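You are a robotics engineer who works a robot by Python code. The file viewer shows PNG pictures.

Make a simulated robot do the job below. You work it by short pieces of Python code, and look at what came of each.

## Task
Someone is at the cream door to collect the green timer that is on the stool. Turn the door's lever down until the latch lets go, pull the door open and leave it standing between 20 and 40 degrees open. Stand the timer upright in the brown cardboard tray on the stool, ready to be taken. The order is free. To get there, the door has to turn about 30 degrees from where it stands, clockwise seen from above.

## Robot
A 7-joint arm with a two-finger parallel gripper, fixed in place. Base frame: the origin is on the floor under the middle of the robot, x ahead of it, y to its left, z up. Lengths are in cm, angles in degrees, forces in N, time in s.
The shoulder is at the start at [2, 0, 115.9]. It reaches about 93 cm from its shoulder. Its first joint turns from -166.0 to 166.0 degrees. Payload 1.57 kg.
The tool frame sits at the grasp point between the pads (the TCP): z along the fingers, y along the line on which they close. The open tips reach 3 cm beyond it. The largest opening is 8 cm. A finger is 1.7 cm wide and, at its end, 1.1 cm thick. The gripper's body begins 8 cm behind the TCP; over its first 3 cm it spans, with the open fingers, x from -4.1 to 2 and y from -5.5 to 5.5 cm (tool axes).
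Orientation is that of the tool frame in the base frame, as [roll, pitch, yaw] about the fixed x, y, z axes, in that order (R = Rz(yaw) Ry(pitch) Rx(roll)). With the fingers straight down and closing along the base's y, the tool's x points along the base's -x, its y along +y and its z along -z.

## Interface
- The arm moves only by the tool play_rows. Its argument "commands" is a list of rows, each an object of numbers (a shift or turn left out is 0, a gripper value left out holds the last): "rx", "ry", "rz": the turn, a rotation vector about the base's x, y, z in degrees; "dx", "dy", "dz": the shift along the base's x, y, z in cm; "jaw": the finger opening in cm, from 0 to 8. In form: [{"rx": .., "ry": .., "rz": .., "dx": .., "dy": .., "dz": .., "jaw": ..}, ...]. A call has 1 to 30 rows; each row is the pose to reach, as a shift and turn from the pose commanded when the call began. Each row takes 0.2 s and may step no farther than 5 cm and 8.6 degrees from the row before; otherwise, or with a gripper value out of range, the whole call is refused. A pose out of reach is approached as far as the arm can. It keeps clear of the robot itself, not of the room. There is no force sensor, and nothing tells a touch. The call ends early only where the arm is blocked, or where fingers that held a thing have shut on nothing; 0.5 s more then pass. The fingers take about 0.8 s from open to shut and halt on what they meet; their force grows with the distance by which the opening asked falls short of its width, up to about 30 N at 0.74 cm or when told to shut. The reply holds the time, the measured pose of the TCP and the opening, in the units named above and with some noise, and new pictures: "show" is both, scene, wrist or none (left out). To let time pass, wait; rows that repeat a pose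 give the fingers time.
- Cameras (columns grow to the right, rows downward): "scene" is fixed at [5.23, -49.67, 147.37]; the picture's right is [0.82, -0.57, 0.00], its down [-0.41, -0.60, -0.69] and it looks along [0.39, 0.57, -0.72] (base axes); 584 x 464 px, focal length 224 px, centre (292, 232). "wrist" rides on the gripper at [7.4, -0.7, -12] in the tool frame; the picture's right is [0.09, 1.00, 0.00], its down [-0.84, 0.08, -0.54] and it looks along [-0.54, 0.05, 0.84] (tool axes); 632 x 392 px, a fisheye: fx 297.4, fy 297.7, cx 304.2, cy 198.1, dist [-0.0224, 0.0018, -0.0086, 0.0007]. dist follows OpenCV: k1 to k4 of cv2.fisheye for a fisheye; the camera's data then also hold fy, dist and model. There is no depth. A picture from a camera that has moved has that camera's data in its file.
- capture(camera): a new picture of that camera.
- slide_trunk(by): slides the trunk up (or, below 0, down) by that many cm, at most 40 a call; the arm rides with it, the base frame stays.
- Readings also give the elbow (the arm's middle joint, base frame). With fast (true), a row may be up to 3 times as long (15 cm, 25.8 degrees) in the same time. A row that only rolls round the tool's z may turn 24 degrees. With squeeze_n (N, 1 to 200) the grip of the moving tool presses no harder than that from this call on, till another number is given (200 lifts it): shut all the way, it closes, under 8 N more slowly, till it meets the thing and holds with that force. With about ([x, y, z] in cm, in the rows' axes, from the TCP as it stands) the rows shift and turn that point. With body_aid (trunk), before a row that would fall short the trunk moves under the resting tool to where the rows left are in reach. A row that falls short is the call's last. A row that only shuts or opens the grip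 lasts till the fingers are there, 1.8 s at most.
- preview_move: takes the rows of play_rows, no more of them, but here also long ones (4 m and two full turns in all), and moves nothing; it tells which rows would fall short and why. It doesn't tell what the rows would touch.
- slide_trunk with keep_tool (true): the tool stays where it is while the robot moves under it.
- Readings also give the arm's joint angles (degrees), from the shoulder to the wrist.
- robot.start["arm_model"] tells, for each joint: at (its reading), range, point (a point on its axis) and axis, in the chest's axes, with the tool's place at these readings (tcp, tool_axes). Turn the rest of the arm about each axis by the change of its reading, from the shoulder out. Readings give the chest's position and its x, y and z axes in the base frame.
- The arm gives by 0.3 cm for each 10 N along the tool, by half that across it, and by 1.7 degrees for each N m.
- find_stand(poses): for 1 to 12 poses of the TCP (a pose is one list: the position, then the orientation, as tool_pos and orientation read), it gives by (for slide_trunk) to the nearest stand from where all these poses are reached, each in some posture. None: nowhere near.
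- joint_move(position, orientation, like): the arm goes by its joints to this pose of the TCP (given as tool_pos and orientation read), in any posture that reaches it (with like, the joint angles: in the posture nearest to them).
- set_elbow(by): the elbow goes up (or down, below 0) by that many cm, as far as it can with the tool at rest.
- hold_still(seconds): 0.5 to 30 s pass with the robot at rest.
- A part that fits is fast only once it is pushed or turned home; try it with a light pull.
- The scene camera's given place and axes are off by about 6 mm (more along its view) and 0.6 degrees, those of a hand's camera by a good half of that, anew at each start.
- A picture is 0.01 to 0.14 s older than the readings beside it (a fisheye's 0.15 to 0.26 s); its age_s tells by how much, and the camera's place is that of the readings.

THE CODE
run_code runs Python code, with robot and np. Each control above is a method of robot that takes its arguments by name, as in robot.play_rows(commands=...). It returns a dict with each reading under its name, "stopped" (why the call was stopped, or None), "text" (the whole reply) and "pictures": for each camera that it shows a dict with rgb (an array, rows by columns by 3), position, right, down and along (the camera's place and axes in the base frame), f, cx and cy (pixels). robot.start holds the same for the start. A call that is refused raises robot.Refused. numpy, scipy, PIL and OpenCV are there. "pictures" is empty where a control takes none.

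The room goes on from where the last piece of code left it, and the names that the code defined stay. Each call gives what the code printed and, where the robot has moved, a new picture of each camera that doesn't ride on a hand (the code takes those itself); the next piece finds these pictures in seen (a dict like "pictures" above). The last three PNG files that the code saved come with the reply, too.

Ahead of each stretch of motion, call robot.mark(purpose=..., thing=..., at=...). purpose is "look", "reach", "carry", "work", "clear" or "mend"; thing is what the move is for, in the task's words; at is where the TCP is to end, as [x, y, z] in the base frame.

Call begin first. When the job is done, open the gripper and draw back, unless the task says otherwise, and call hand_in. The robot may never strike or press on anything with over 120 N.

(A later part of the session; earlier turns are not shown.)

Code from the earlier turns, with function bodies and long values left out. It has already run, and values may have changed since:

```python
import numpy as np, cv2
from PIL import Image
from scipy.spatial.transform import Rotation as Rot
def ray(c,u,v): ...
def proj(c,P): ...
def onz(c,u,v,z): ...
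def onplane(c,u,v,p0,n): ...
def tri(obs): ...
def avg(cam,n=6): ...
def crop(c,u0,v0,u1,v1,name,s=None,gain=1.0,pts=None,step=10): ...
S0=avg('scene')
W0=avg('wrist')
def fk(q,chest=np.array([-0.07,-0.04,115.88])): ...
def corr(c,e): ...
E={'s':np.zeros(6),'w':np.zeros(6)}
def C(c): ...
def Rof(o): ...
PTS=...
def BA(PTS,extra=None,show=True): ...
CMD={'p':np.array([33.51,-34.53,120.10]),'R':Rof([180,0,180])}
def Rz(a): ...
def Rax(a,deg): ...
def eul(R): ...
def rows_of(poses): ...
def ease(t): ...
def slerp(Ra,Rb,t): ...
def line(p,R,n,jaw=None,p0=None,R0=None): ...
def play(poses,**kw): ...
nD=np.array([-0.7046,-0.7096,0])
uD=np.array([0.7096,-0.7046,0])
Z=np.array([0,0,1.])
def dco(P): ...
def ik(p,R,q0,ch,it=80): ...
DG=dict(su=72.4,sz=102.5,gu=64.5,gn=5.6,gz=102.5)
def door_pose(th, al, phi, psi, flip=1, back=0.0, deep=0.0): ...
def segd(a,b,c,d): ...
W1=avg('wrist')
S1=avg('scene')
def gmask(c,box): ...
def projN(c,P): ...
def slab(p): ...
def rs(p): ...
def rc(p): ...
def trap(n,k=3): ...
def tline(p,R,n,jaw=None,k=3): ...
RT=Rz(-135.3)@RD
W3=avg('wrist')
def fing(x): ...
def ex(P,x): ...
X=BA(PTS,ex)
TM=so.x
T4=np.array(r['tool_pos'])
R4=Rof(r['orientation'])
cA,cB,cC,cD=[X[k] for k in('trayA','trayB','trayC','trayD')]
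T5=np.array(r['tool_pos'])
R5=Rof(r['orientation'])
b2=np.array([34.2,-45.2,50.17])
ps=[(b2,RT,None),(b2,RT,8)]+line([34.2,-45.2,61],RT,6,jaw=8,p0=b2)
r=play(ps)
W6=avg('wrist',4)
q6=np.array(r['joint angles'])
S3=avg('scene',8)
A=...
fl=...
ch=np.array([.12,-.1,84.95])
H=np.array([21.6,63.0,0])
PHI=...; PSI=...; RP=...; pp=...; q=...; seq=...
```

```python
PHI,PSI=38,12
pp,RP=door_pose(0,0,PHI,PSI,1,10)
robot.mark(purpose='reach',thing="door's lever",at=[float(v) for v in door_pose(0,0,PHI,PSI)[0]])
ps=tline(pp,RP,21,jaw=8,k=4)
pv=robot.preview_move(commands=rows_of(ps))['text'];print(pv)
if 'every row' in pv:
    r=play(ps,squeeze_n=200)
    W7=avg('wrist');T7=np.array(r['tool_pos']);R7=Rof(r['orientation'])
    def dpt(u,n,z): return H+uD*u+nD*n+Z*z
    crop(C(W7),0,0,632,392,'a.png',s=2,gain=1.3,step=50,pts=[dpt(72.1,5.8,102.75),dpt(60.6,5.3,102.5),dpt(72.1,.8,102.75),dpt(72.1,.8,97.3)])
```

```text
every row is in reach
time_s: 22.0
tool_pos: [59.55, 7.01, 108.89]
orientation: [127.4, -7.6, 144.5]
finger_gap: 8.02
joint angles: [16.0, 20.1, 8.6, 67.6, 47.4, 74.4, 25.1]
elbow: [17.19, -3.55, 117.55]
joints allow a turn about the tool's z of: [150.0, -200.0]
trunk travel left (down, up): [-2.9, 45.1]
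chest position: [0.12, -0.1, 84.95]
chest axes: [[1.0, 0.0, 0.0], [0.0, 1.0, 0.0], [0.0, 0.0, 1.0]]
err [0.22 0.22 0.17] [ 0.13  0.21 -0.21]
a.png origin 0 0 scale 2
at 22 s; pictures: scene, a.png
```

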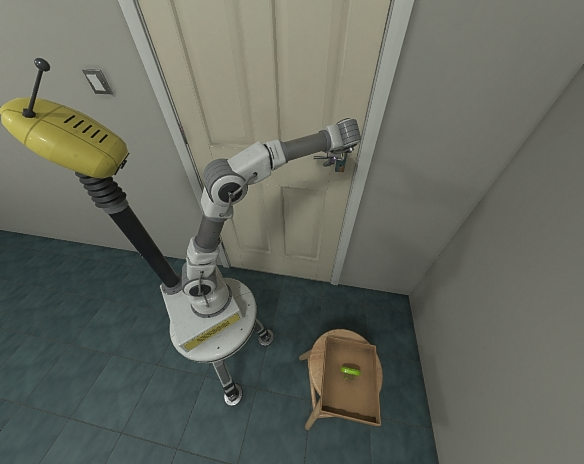

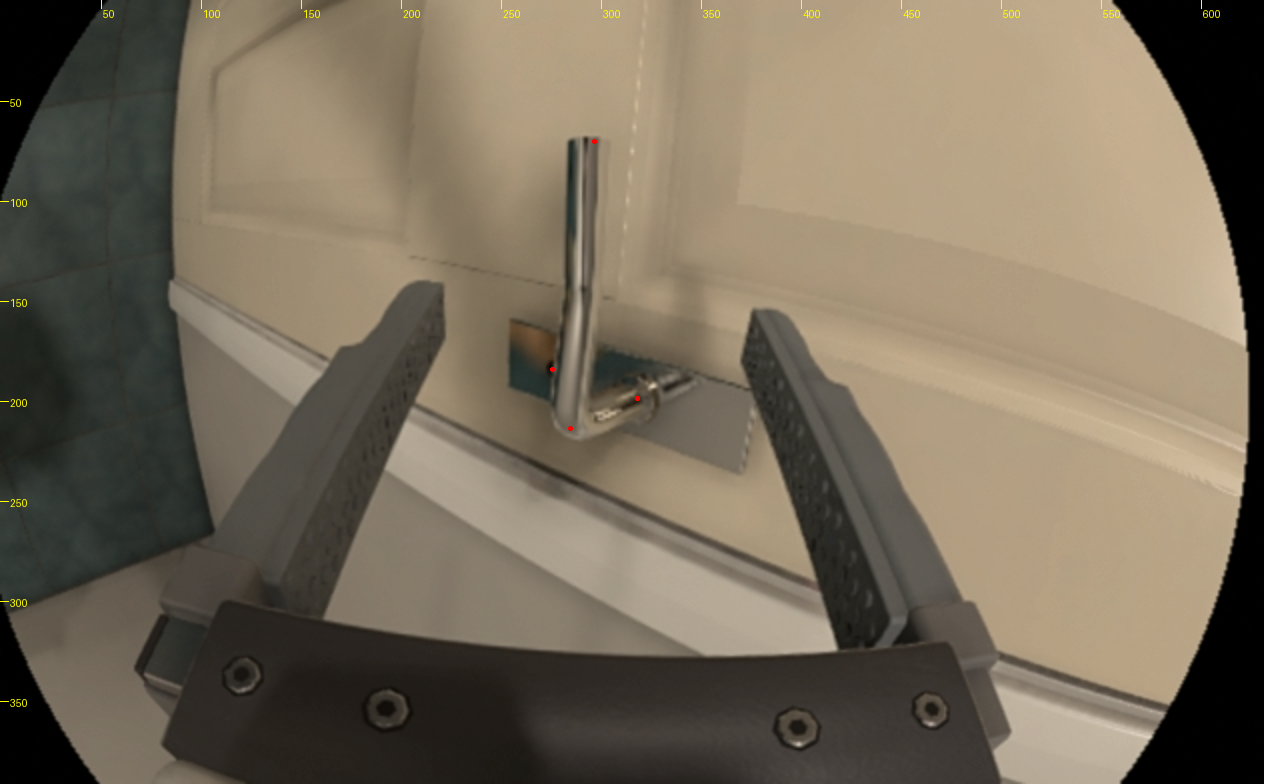

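```python
crop(W7,235,55,395,265,'a.png',s=6,gain=1.5)
crop(W7,70,0,260,290,'b.png',s=4,gain=1.6)
```

```text
a.png origin 235 55 scale 6
b.png origin 70 0 scale 4
at 22 s; pictures: a.png, b.png
```

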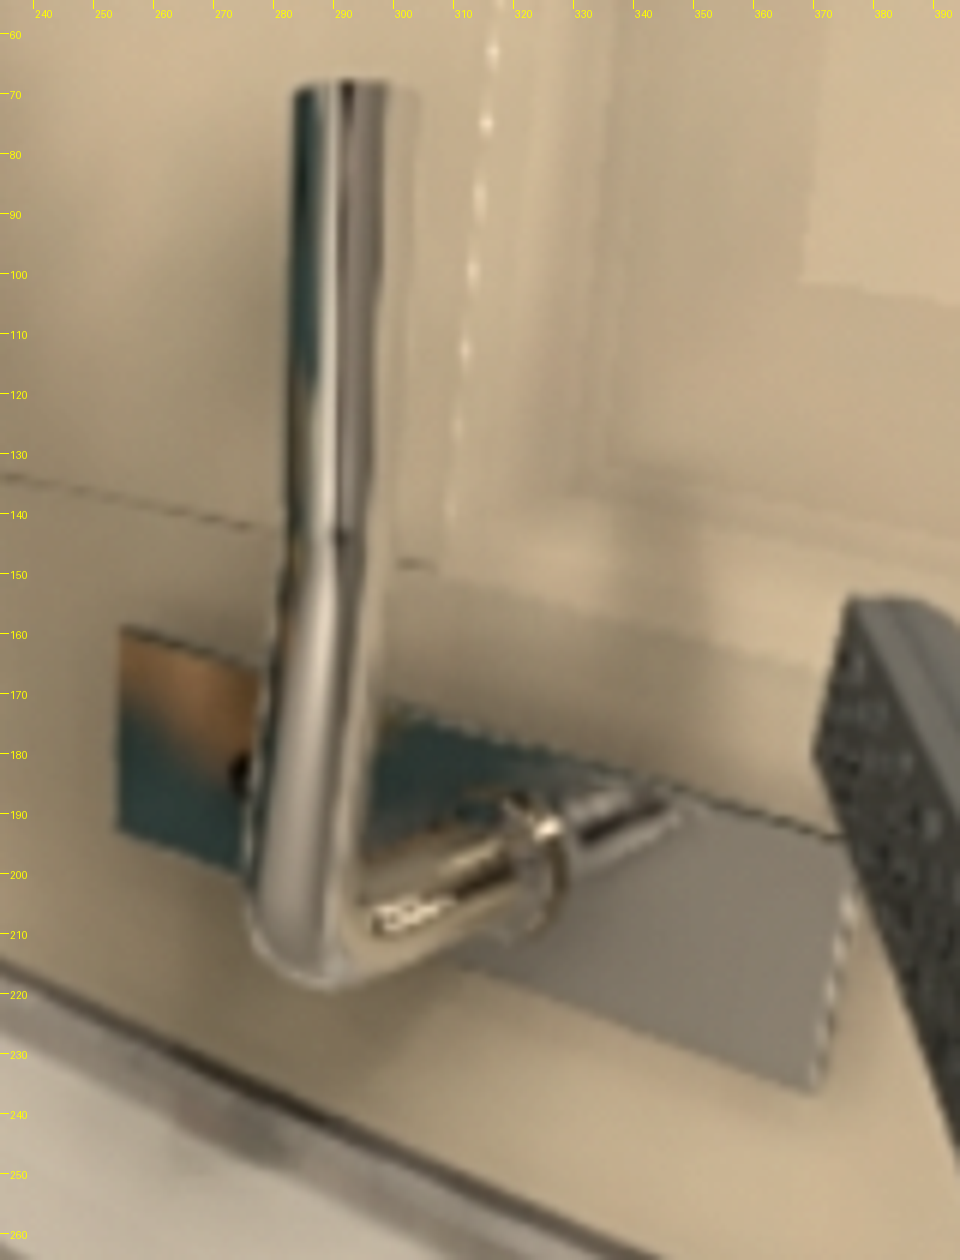

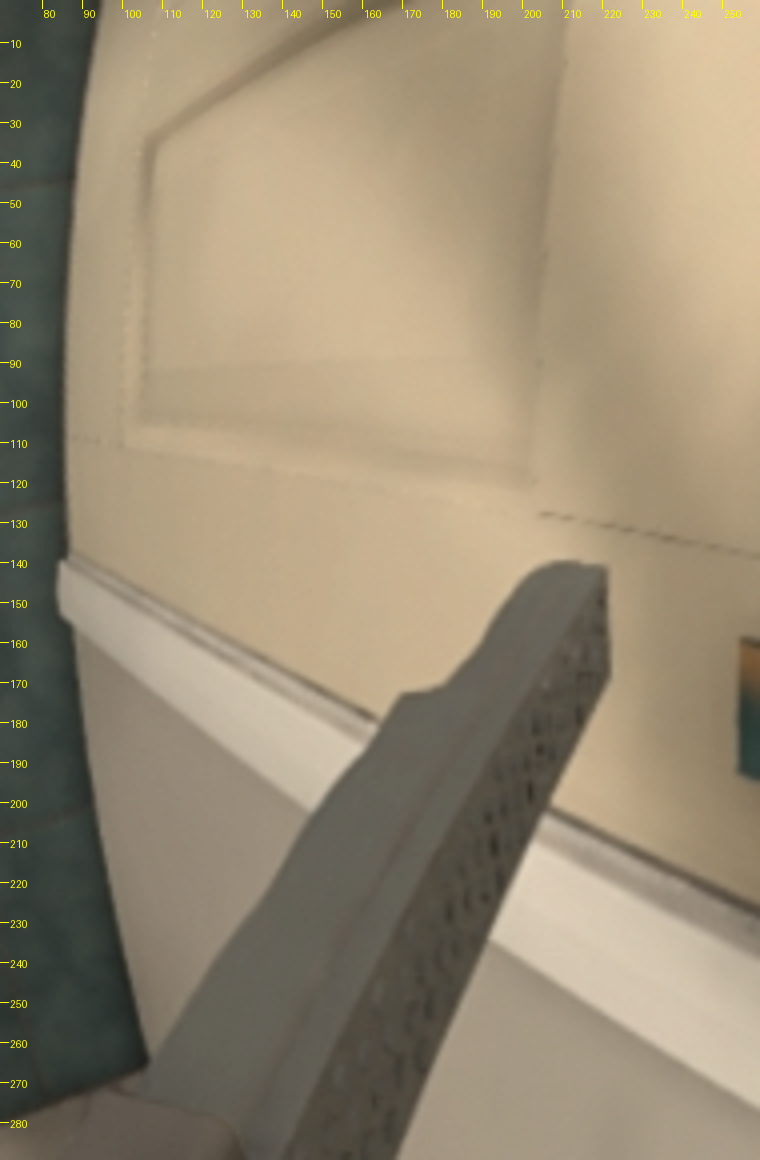

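```python
PTS['tip']['o'].append((W7,293.7,70,1))
PTS['elbow']['o'].append((W7,284.5,209.5,1.5))
PTS['key']['o'].append((W7,275.7,183.5,1))
PTS['plBL']['o'].append((W7,254.3,159.5,.8))
PTS['plTL']['o'].append((W7,378.5,195,1.2))
PTS['plBR']=dict(o=[(S0,343.3,171.5,.5),(W7,253.6,192.8,.7)])
PTS['plTR']=dict(o=[(S0,349.5,139.6,.5),(W7,370.5,237,.8)])
PTS['sp']=dict(o=[(S0,341.7,152.2,.7),(W7,320.5,199,1.)])
PTS['corner']['o'].append((W7,107,265.3,1))
PTS['pan2']['o'].append((W7,100.3,111,1))
PTS['eb']=dict(o=[(S0,330.6,281.8,.7),(W7,86.5,137.5,.8)],z=(.5,.3))
def ex2(P,x):
    r=ex(P,x)
    u=P['eb']-P['hb'];u[2]=0;u/=np.linalg.norm(u);n=np.cross(u,Z)
    f=lambda k:(P[k]-P['hb'])@n
    g=lambda k:(P[k]-P['hb'])@u
    r+=[f(k)/.3 for k in('pan1','pan2','pan3')]+[f('corner')/1.]+[(f('plBL')-.5)/.3]+[(f(k)-f('plBL'))/.1 for k in('plBR','plTL','plTR','key','sp')]
    r+=[(g('plBL')-g('plTL'))/.05,(g('plBR')-g('plTR'))/.05,(g('sp')-g('elbow'))/.2,(P['sp'][2]-P['elbow'][2])/.05,(P['tip'][2]-P['elbow'][2])/.3]
    return r
X=BA(PTS,ex2,show=False);print(E)
for k in ['hb','eb','corner','sp','elbow','tip','key','plBL','plBR','plTL','plTR','pan1','pan2','pan3']:
    print(k,dco(X[k]),[tuple(np.round(proj(C(c),X[k])-[u,v],1).tolist()) for c,u,v,_ in PTS[k]['o']])
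for uv in [(293.7,70),(292.5,100),(291.8,120),(290.8,144),(287.5,175),(284.7,203)]: print(dco(onz(C(W7),*uv,X['sp'][2])))
```

```text
{'s': array([ 0.11, -0.17, -0.82, -0.03, -0.45,  0.26]), 'w': array([ 0.33,  0.08,  0.64, -0.28,  0.27,  0.13])}
hb [-0.52 -0.3   0.27] [(-0.1, -0.2), (0.1, 0.2)]
eb [78.81 -0.09  0.54] [(-0.4, 0.3), (0.0, 0.2)]
corner [134.47   0.22   0.02] [(-0.8, 0.3), (-1.1, 0.8), (-0.6, 0.4), (0.3, -1.7), (0.7, 0.4)]
sp [ 72.11   0.45 102.67] [(0.2, 0.4), (-0.6, -0.7)]
elbow [ 71.89   5.67 102.65] [(-0.3, 0.1), (0.3, 0.4), (0.4, 1.5)]
tip [ 60.59   5.59 102.38] [(-0.0, 0.1), (0.3, 0.4), (-0.4, -0.1)]
key [72.14  0.48 97.04] [(0.0, 0.1), (0.0, -0.1), (0.4, 0.3)]
plBL [70.11  0.47 93.65] [(-0.0, -0.1), (-0.2, -0.1), (0.3, -0.4)]
plBR [74.12  0.49 93.71] [(0.1, 0.4), (0.2, 0.1)]
plTL [ 70.1    0.47 108.46] [(0.5, -0.6), (-0.3, -0.7), (-0.3, 0.2)]
plTR [ 74.13   0.48 108.47] [(-0.3, -0.3), (-0.1, -0.0)]
pan1 [11.63 -0.22 82.48] [(-0.5, 0.1), (-0.2, 0.3)]
pan2 [67.72 -0.15 24.85] [(-0.2, 0.5), (-0.4, -0.1), (-0.0, 0.8), (-0.3, -0.9)]
pan3 [44.66 -0.24 81.85] [(-0.2, -0.6), (-0.1, 0.3), (-0.3, -0.7)]
[ 60.62   5.89 102.67]
[ 62.89   5.74 102.67]
[ 64.42   5.64 102.67]
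[ 66.3    5.54 102.67]
[ 68.78   5.67 102.67]
[ 71.13   5.79 102.67]
at 22 s; pictures: none, as the robot has not moved
```

```python
DG.update(su=72.1,sz=102.67,gu=64.0,gn=5.65,gz=102.6)
pg,RG=door_pose(0,0,PHI,PSI)
robot.mark(purpose='reach',thing="door's lever",at=[float(v) for v in pg])
OFF=np.array([-.12,-.12,-.1])
ps=line(pg+OFF,RG,7,jaw=4)
ps.append((ps[-1][0],RG,0))
r=play(ps)
W8=avg('wrist',4);T8=np.array(r['tool_pos']);R8=Rof(r['orientation'])
LP=[dpt(72.1,5.7,102.67),dpt(60.6,5.6,102.4),dpt(72.1,.45,102.67),dpt(64,5.65,102.6),X['plBL'],X['plBR'],X['plTR']]
crop(C(W8),0,0,632,392,'a.png',s=2,gain=1.3,step=50,pts=LP)
print(dco(T8))
```

```text
time_s: 24.5
tool_pos: [62.94, 13.7, 102.45]
orientation: [127.6, -6.9, 144.9]
finger_gap: 1.6
joint angles: [8.9, 24.5, 10.6, 71.9, 46.2, 61.8, 23.6]
elbow: [20.01, -2.17, 116.34]
joints allow a turn about the tool's z of: [150.0, -250.0]
trunk travel left (down, up): [-2.9, 45.1]
chest position: [0.12, -0.1, 84.94]
chest axes: [[1.0, 0.0, 0.0], [0.0, 1.0, 0.0], [0.0, 0.0, 1.0]]
err [ 0.03 -0.08 -0.05] [-0.43 -0.25  0.22]
a.png origin 0 0 scale 2
[ 64.07   5.86 102.45]
at 25 s; pictures: scene, a.png
```

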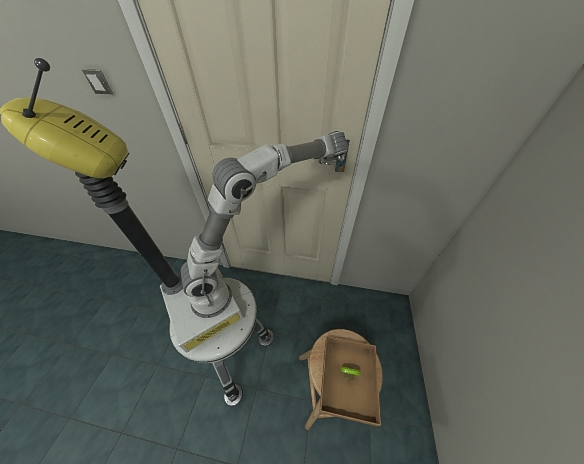

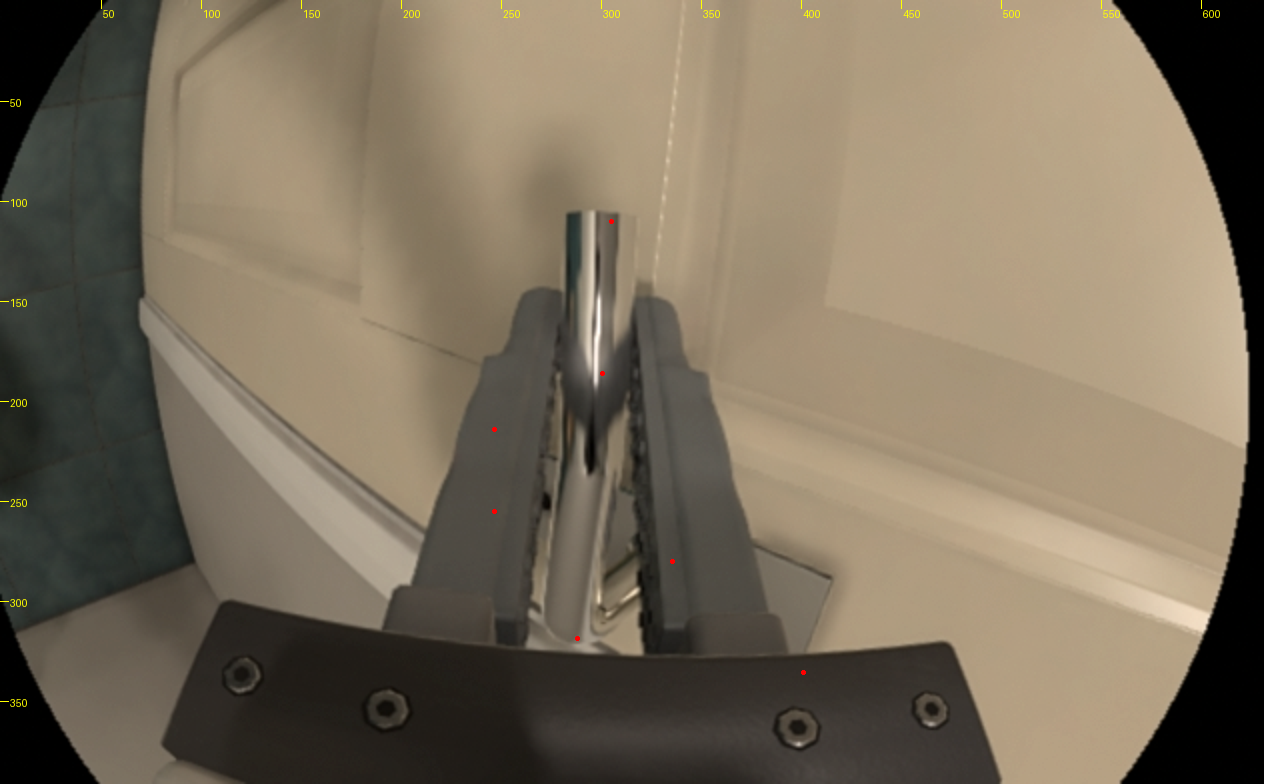

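```python
print(proj(C(W8),X['plTL']))
P0=CMD['p'].copy();RG0=CMD['R'].copy()
def xf(th,al):
    sp=dpt(DG['su'],0,DG['sz'])+OFF;Ra=Rax(nD,al);Rd=Rz(-th);HH=H+nD*.5+uD*(-.3)
    return (lambda p:HH+Rd@(sp+Ra@(p-sp)-HH)),Rd@Ra
def held(th,al,j=None):
    f,R=xf(th,al);return f(P0),R@RG0,j
robot.mark(purpose='work',thing="door's lever",at=[float(v) for v in held(0,35)[0]])
r=play([held(0,35*t) for t in trap(9)])
def look(r,th,al,name='a.png'):
    W=avg('wrist',4);f,_=xf(th,al);g,_=xf(th,0)
    crop(C(W),0,0,632,392,name,s=2,gain=1.3,step=50,pts=[f(p) for p in LP[:4]]+[g(p) for p in LP[4:]+[X['plTL'],X['eb'],X['pan3']]])
    print('tcp in door',dco(np.array(r['tool_pos'])),'cmd',dco(CMD['p']));return W
W9=look(r,0,35)
```

```text
[419.54 290.64]
time_s: 26.6
tool_pos: [63.76, 12.96, 97.93]
orientation: [133.8, 27.2, 146.7]
finger_gap: 1.59
joint angles: [4.8, 16.8, 11.2, 90.4, 38.6, 31.2, 0.1]
elbow: [15.52, -0.57, 118.43]
joints allow a turn about the tool's z of: [180.0, -240.0]
trunk travel left (down, up): [-2.9, 45.1]
chest position: [0.08, -0.09, 84.95]
chest axes: [[1.0, 0.0, 0.0008], [0.0, 1.0, -0.0001], [-0.0008, 0.0001, 1.0]]
err [-0.22  0.24  0.06] [-0.25  0.1   0.75]
a.png origin 0 0 scale 2
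tcp in door [65.17  5.8  97.93] cmd [65.5   5.82 97.87]
at 27 s; pictures: scene, a.png
```

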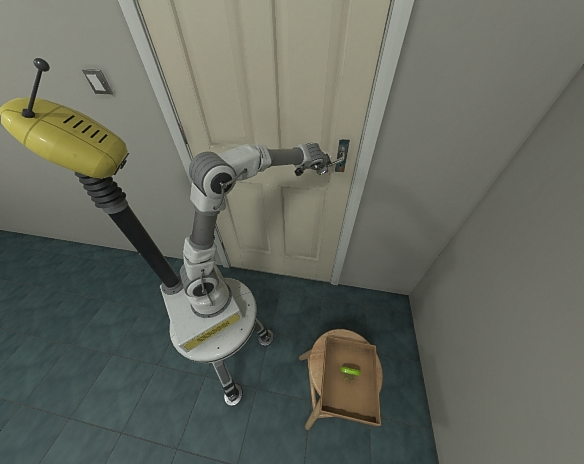

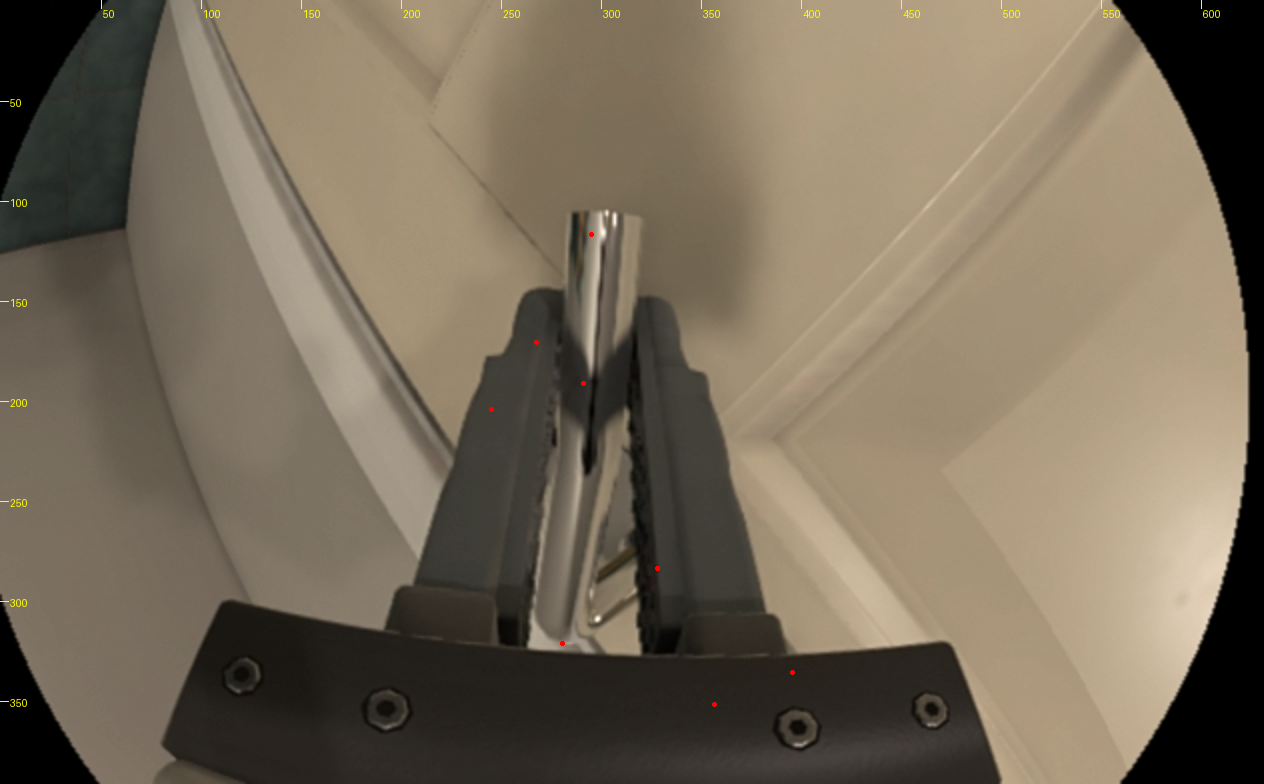

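```python
robot.mark(purpose='work',thing="door's lever",at=[float(v) for v in held(0,40)[0]])
r=play([held(0,a) for a in (37,39,40)])
W10=look(r,0,40)
def side(Ws,box,name,s=4):
    u0,v0,u1,v1=box
    A=np.concatenate([np.clip(W['rgb'][v0:v1,u0:u1]*1.5,0,255).astype(np.uint8) for W in Ws],1)
    Image.fromarray(A).resize((A.shape[1]*s,A.shape[0]*s),Image.BICUBIC).save(name)
side([W8,W9,W10],(245,95,345,335),'b.png')
```

```text
time_s: 27.5
tool_pos: [64.05, 12.56, 97.39]
orientation: [135.2, 32.2, 147.3]
finger_gap: 1.59
joint angles: [4.7, 16.3, 11.8, 92.8, 38.2, 26.1, -3.6]
elbow: [15.56, -0.09, 118.35]
joints allow a turn about the tool's z of: [190.0, -240.0]
trunk travel left (down, up): [-2.9, 45.1]
chest position: [0.07, -0.09, 84.95]
chest axes: [[1.0, 0.0, 0.0009], [0.0, 1.0, -0.0002], [-0.0009, 0.0002, 1.0]]
err [-0.24  0.15  0.08] [-0.52  0.16  0.62]
a.png origin 0 0 scale 2
tcp in door [65.66  5.88 97.39] cmd [65.94  5.82 97.31]
at 28 s; pictures: scene, a.png, b.png
```

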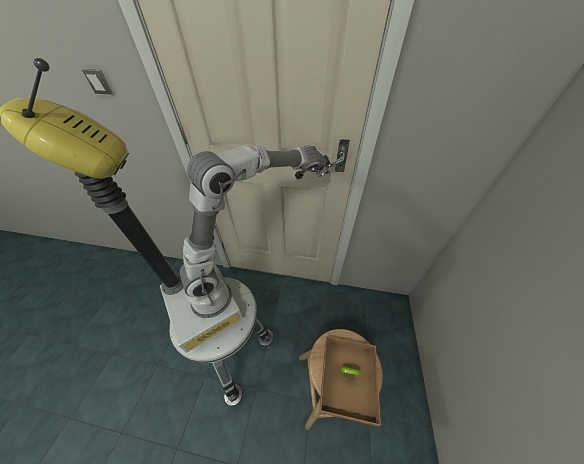

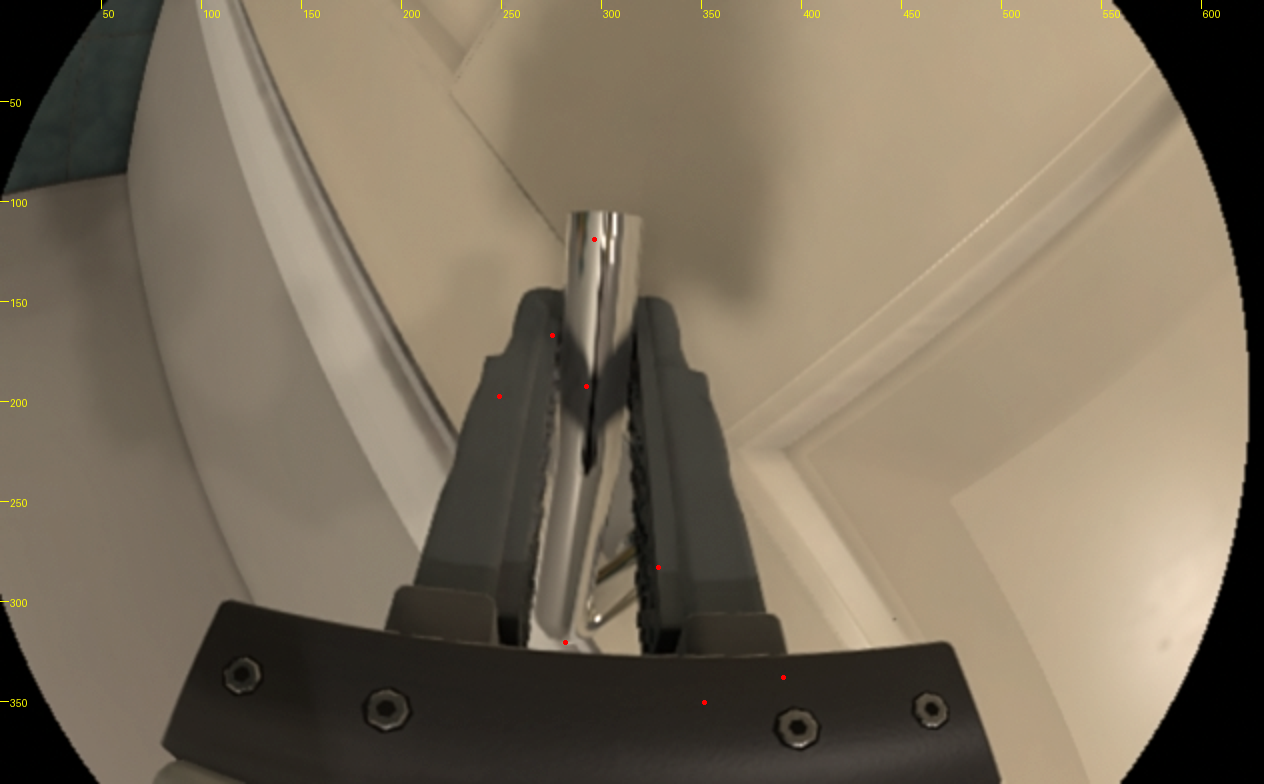

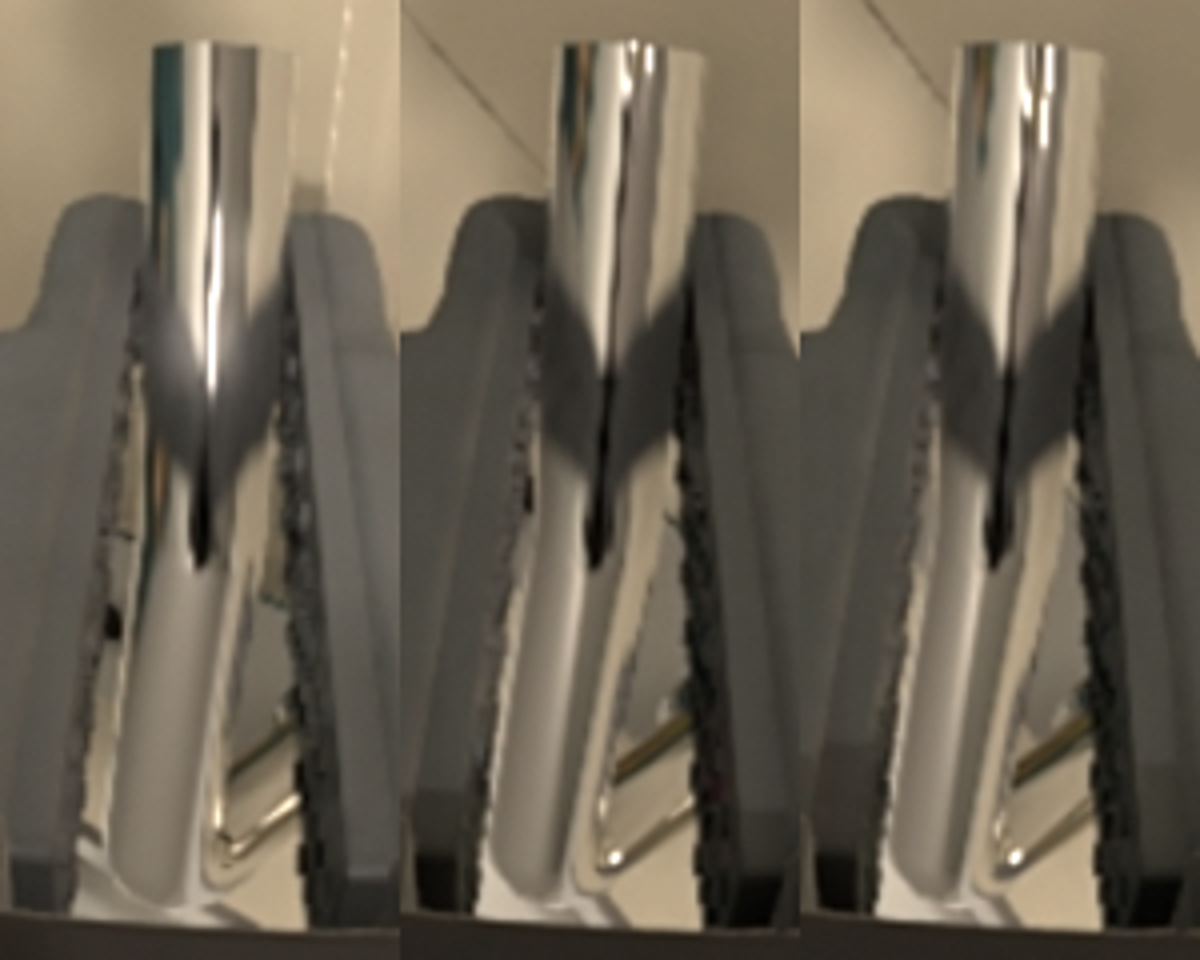

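```python
robot.mark(purpose='work',thing="door's lever",at=[float(v) for v in held(0.9,45)[0]])
r=play([held(*a) for a in ((0,42),(0,44),(0,45),(.3,45),(.65,45),(.9,45))])
W11=look(r,.9,45)
side([W9,W10,W11],(245,95,345,335),'b.png')
```

```text
time_s: 29.2
tool_pos: [63.43, 12.05, 97.12]
orientation: [135.1, 36.3, 146.2]
finger_gap: 1.59
joint angles: [6.3, 14.6, 13.8, 96.9, 40.5, 20.4, -8.4]
elbow: [14.33, -0.74, 118.88]
joints allow a turn about the tool's z of: [190.0, -250.0]
trunk travel left (down, up): [-2.9, 45.1]
chest position: [-0.02, -0.04, 84.88]
chest axes: [[1.0, 0.0, 0.0012], [0.0, 1.0, -0.0006], [-0.0012, 0.0006, 1.0]]
err [-0.4   0.66  0.33] [0.82 0.23 0.48]
a.png origin 0 0 scale 2
tcp in door [65.58  6.68 97.12] cmd [66.33  6.87 96.79]
at 29 s; pictures: scene, a.png, b.png
```

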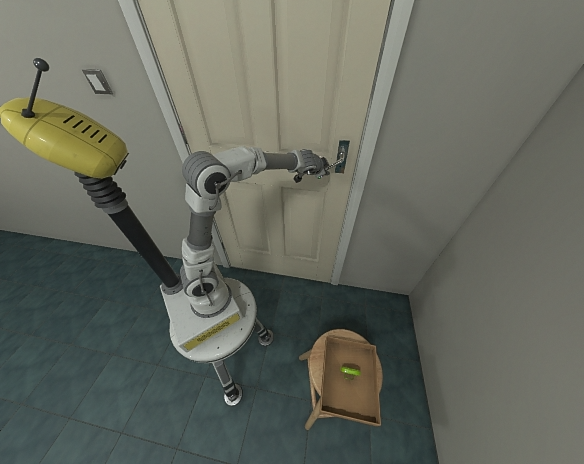

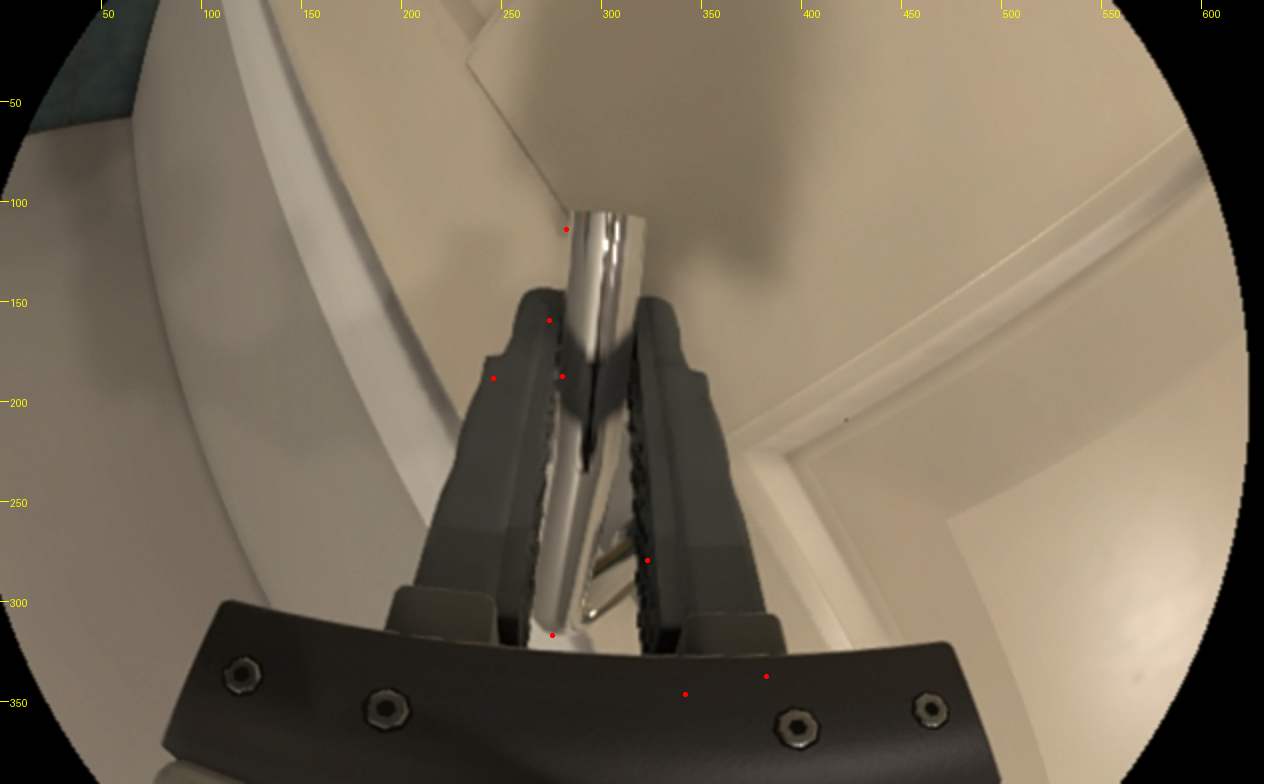

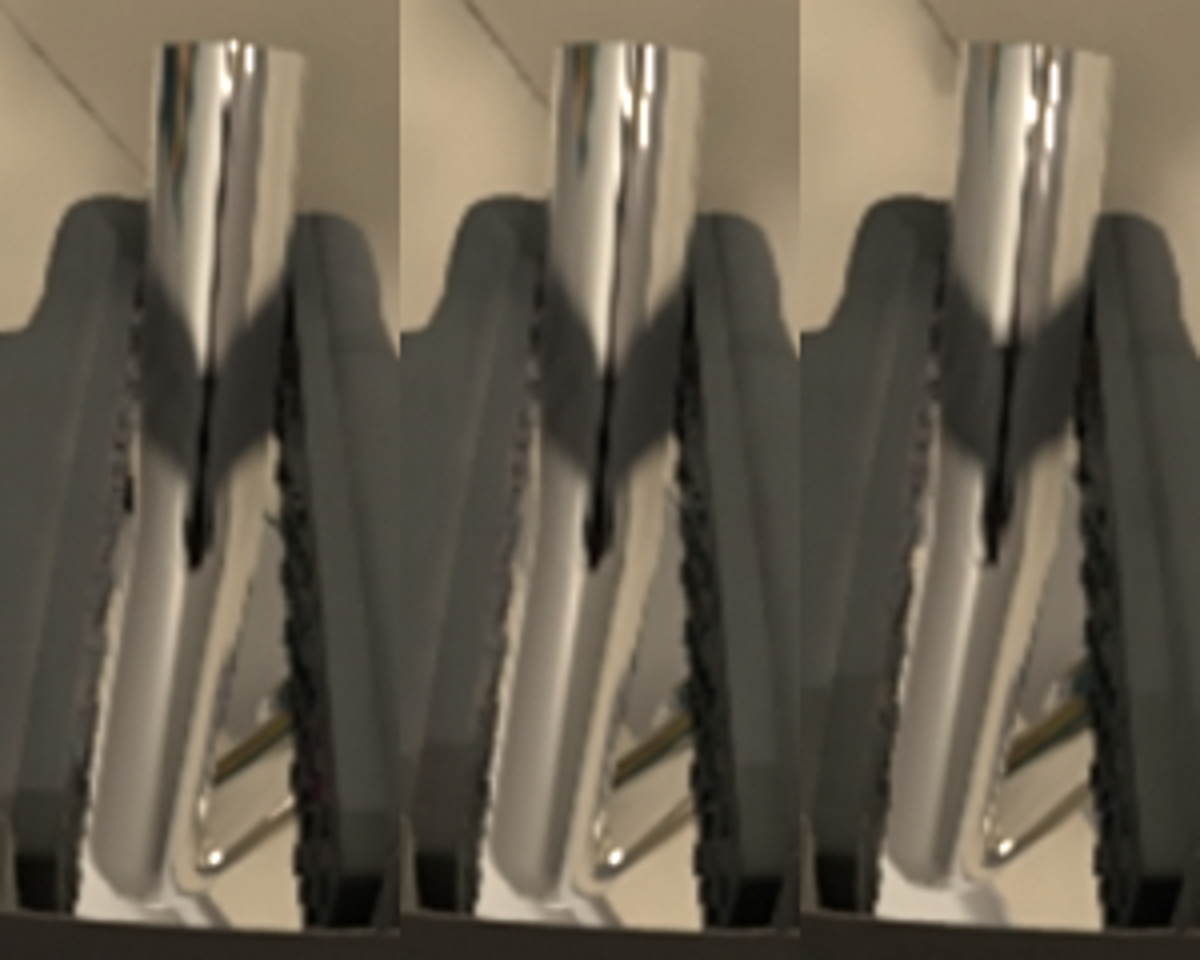

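```python
print('stool feet',onz(C(W3),229,50,0),onz(C(W3),363,28,0),[np.linalg.norm((onz(C(W3),*uv,0)-H)[:2]) for uv in((229,50),(363,28))])
ths=0.9+(30-0.9)*trap(28,5)
als=[41*(1-ease(np.clip((t-5)/14,0,1))) for t in ths];als[0]=42.5
ps=[held(t,a) for t,a in zip(ths,als)]
pv=robot.preview_move(commands=rows_of(ps))['text'];print(pv)
if 'every row' in pv:
    robot.mark(purpose='work',thing="cream door",at=[float(v) for v in ps[-1][0]])
    r=play(ps)
    W12=look(r,30,0);T12=np.array(r['tool_pos'])
    side([W8,W12],(245,95,425,335),'b.png')
```

```text
stool feet [ 30.49 -20.84   0.  ] [ 56.99 -36.57   0.  ] [np.float64(84.30840016470947), np.float64(105.67083189090401)]
every row is in reach
time_s: 35.4
tool_pos: [32.79, -0.39, 102.41]
orientation: [127.6, -6.4, 115.3]
finger_gap: 1.61
joint angles: [18.4, -32.4, -7.3, 129.9, 46.2, 57.2, 25.1]
elbow: [-13.69, 4.78, 116.8]
joints allow a turn about the tool's z of: [40.0, -310.0]
trunk travel left (down, up): [-2.9, 45.1]
chest position: [-0.02, 0.03, 84.95]
chest axes: [[1.0, 0.0, 0.0], [0.0, 1.0, -0.0004], [0.0, 0.0004, 1.0]]
err [ 0.03  0.2  -0.09] [-0.95 -0.21  0.61]
a.png origin 0 0 scale 2
tcp in door [ 52.61  37.1  102.41] cmd [ 52.72  37.26 102.5 ]
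at 35 s; pictures: scene, a.png, b.png
```

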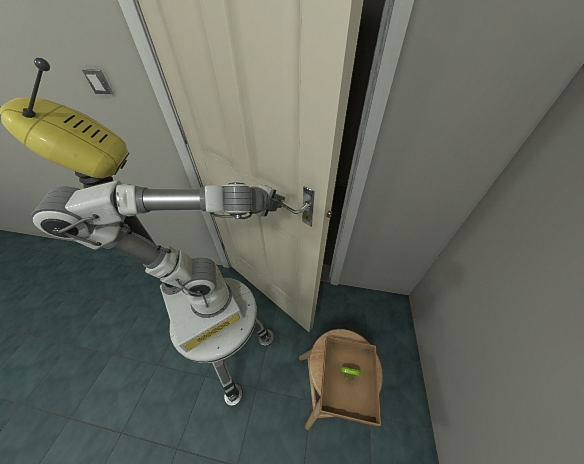

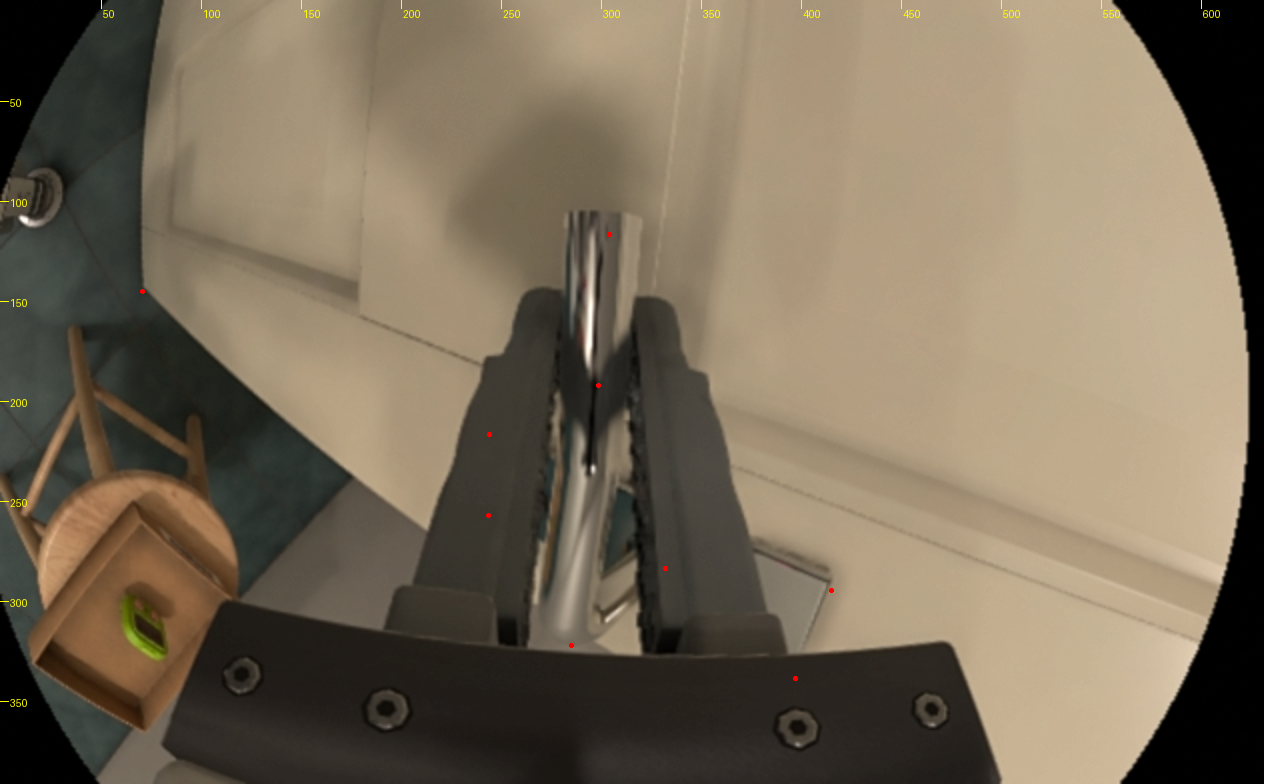

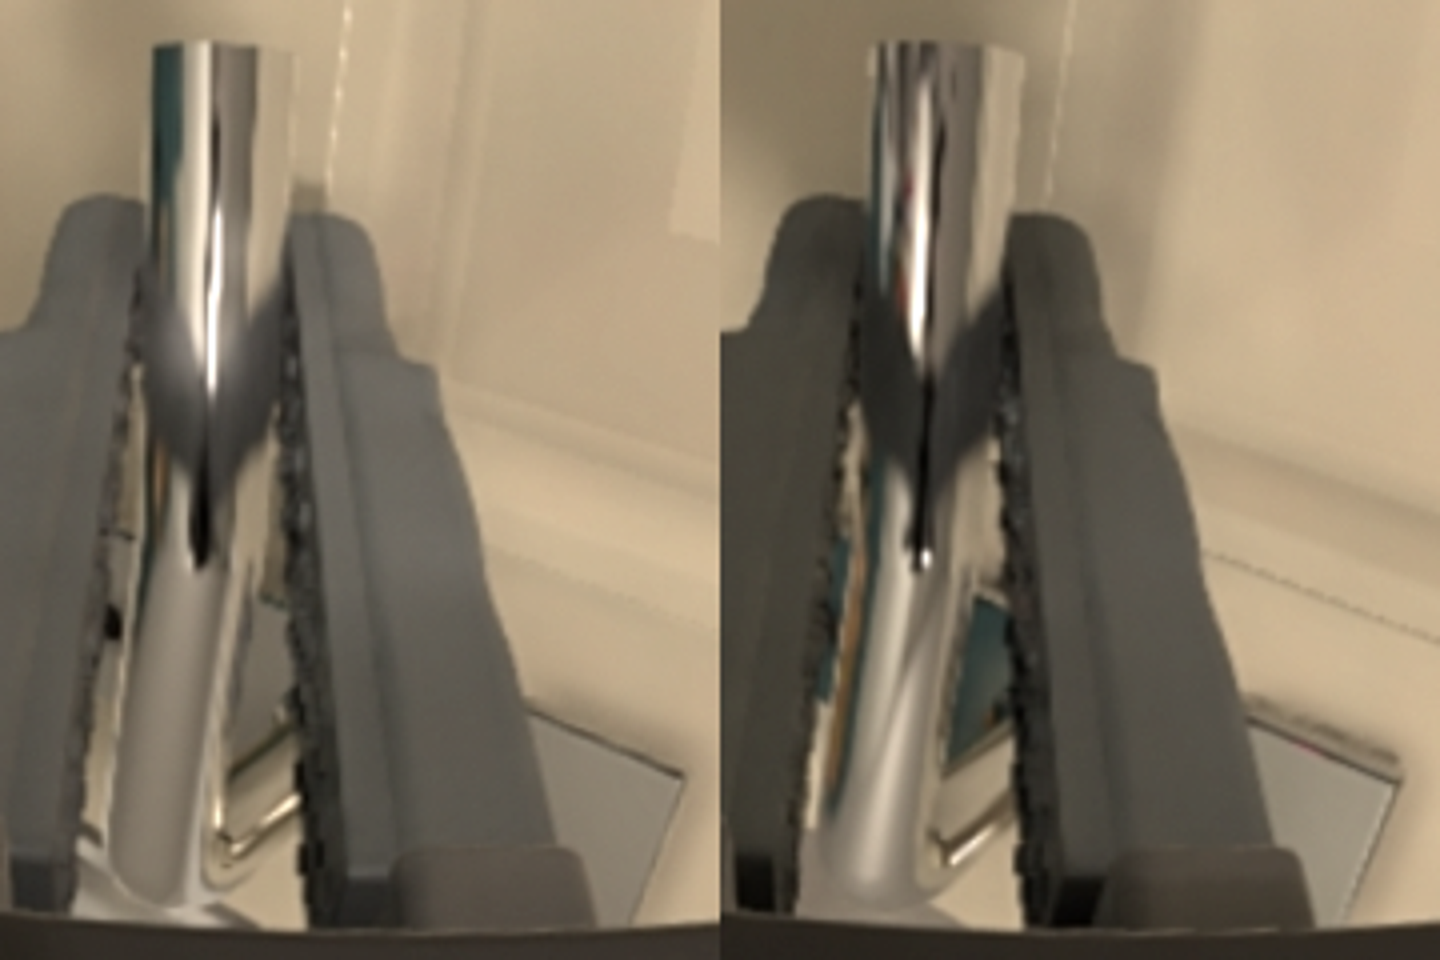

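```python
a=CMD['p'].copy();Rr=CMD['R'].copy();zt=Rr[:,2];u30=Rz(-30)@uD
ps=[(a,Rr,4.2)]
for t in trap(9):
    d=13*t;sd=7*max(0,(d-4)/9)**2
    ps.append((a-zt*d+u30*sd+Z*sd*.3,Rr,4.2 if d<5 else 8))
pv=robot.preview_move(commands=rows_of(ps))['text'];print(pv,ps[-1][0])
q=np.array(r['joint angles'])
for p,R,_ in ps[3::3]:
    q,e=ik(p,R,q,ch);print(q.round(),fk(q,ch)[2][[3,5]].round())
if 'every row' in pv:
    robot.mark(purpose='clear',thing="door's lever",at=[float(v) for v in ps[-1][0]])
    r=play(ps)
    W13=look(r,30,0)
```

```text
every row is in reach [ 25.64 -12.58 112.43]
[ 20. -35. -11. 127.  43.  64.  27.] [[-15.   5. 116.]
 [ 15. -11. 118.]]
[ 20. -34. -20. 118.  39.  75.  27.] [[-15.   5. 116.]
 [ 11. -16. 123.]]
[ 18. -29. -29. 107.  37.  84.  24.] [[-12.   3. 118.]
 [ 10. -22. 126.]]
time_s: 38.1
tool_pos: [25.55, -12.5, 112.29]
orientation: [127.6, -7.5, 114.7]
finger_gap: 8.01
joint angles: [18.5, -28.2, -28.9, 107.1, 37.8, 84.4, 23.7]
elbow: [-12.37, 3.32, 117.99]
joints allow a turn about the tool's z of: [30.0, -300.0]
trunk travel left (down, up): [-2.9, 45.1]
chest position: [-0.02, 0.01, 84.95]
chest axes: [[1.0, 0.0, 0.0], [0.0, 1.0, 0.0], [0.0, 0.0, 1.0]]
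err [-0.09  0.08 -0.14] [0.04 0.25 0.02]
a.png origin 0 0 scale 2
tcp in door [ 56.    50.79 112.29] cmd [ 56.12  50.79 112.43]
at 38 s; pictures: scene, a.png
```

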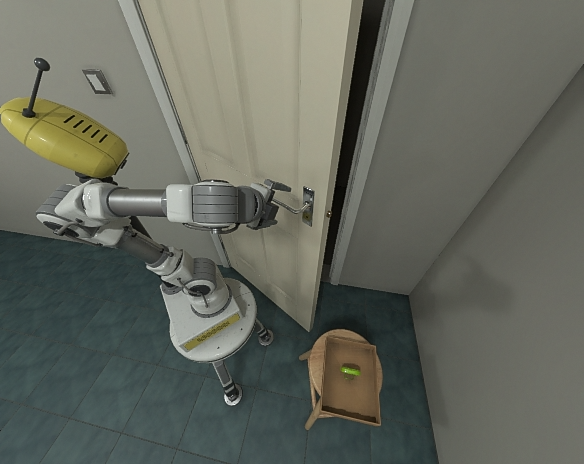

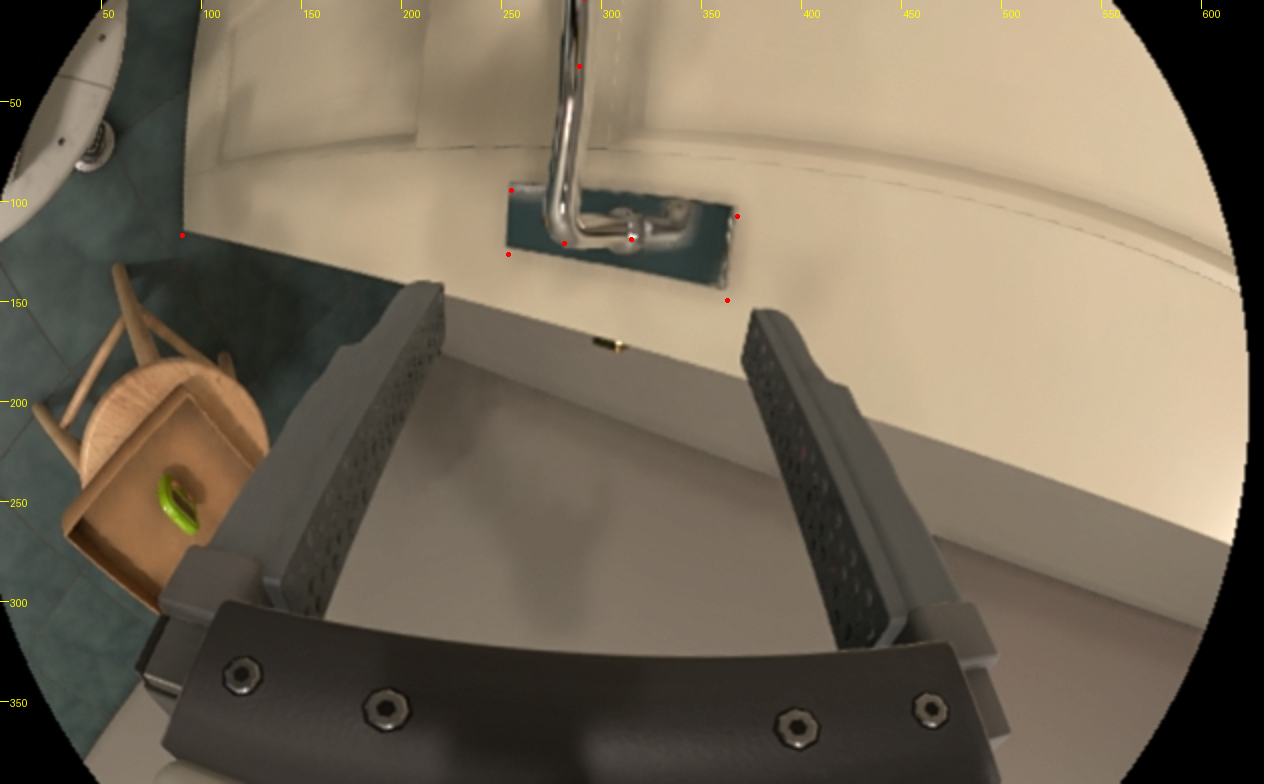

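```python
import time
Sa=avg('scene',3);time.sleep(2);Sb=avg('scene',3);Wb=avg('wrist',3)
for c,uv in((Sb,(309,331.5)),(Wb,(91.5,115))):
    d=dco(onz(C(c),*uv,.5));print('door angle',np.degrees(np.arctan2(d[1],d[0])),np.hypot(d[0],d[1]))
g=lambda c:cv2.cvtColor(c['rgb'],cv2.COLOR_RGB2GRAY)[70:135,240:380].astype(np.float32)
print('drift px',cv2.phaseCorrelate(g(W13),g(Wb)))
crop(Sb,200,150,440,440,'a.png',s=4,gain=1.3,step=20)
```

```text
door angle 29.476923824734406 77.93855381682911
door angle 29.71769699693313 78.36147273751168
drift px ((-0.0097583745556733, -0.01722772345437562), 0.9945414029521706)
a.png origin 200 150 scale 4
at 38 s; pictures: a.png
```

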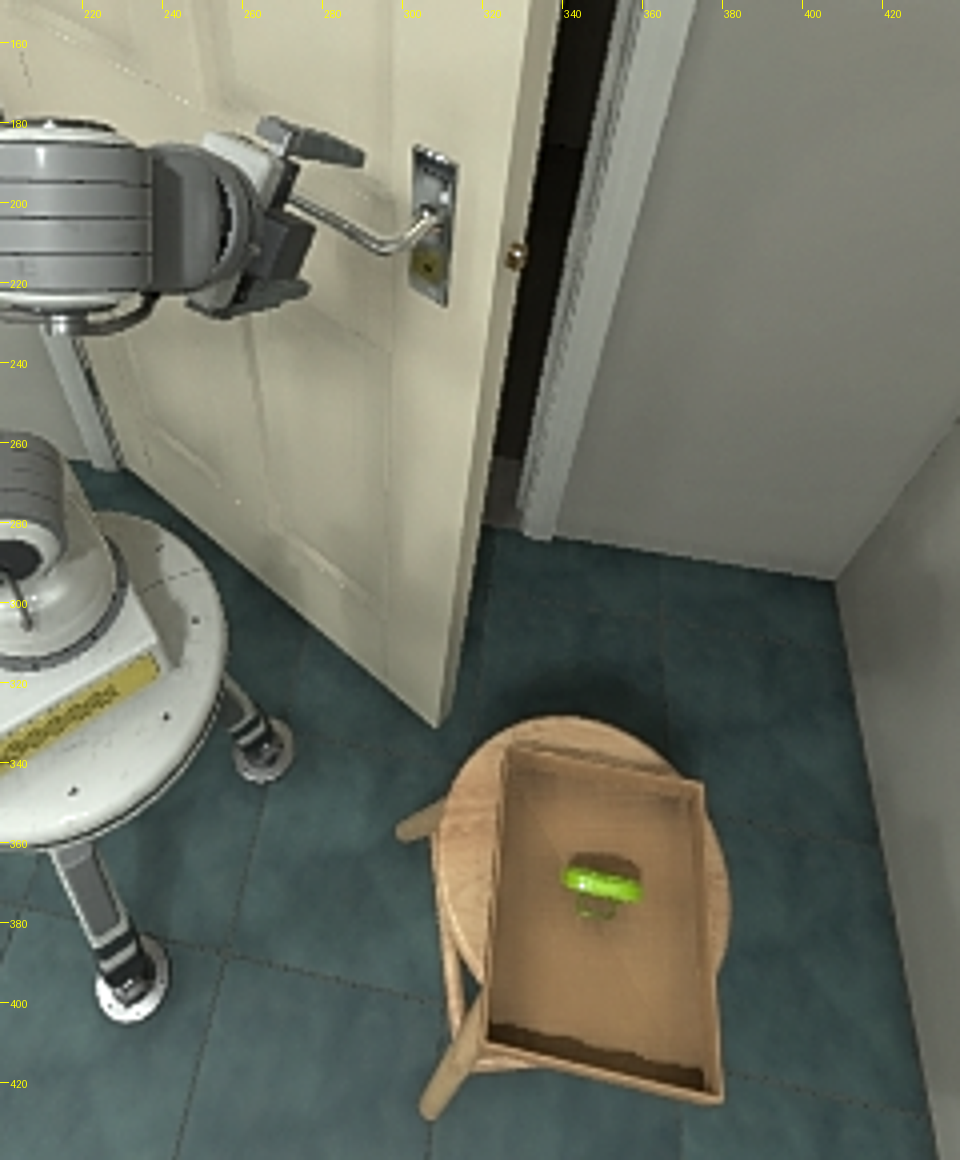

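Request:
hand_in()

```text
Handed in.
```

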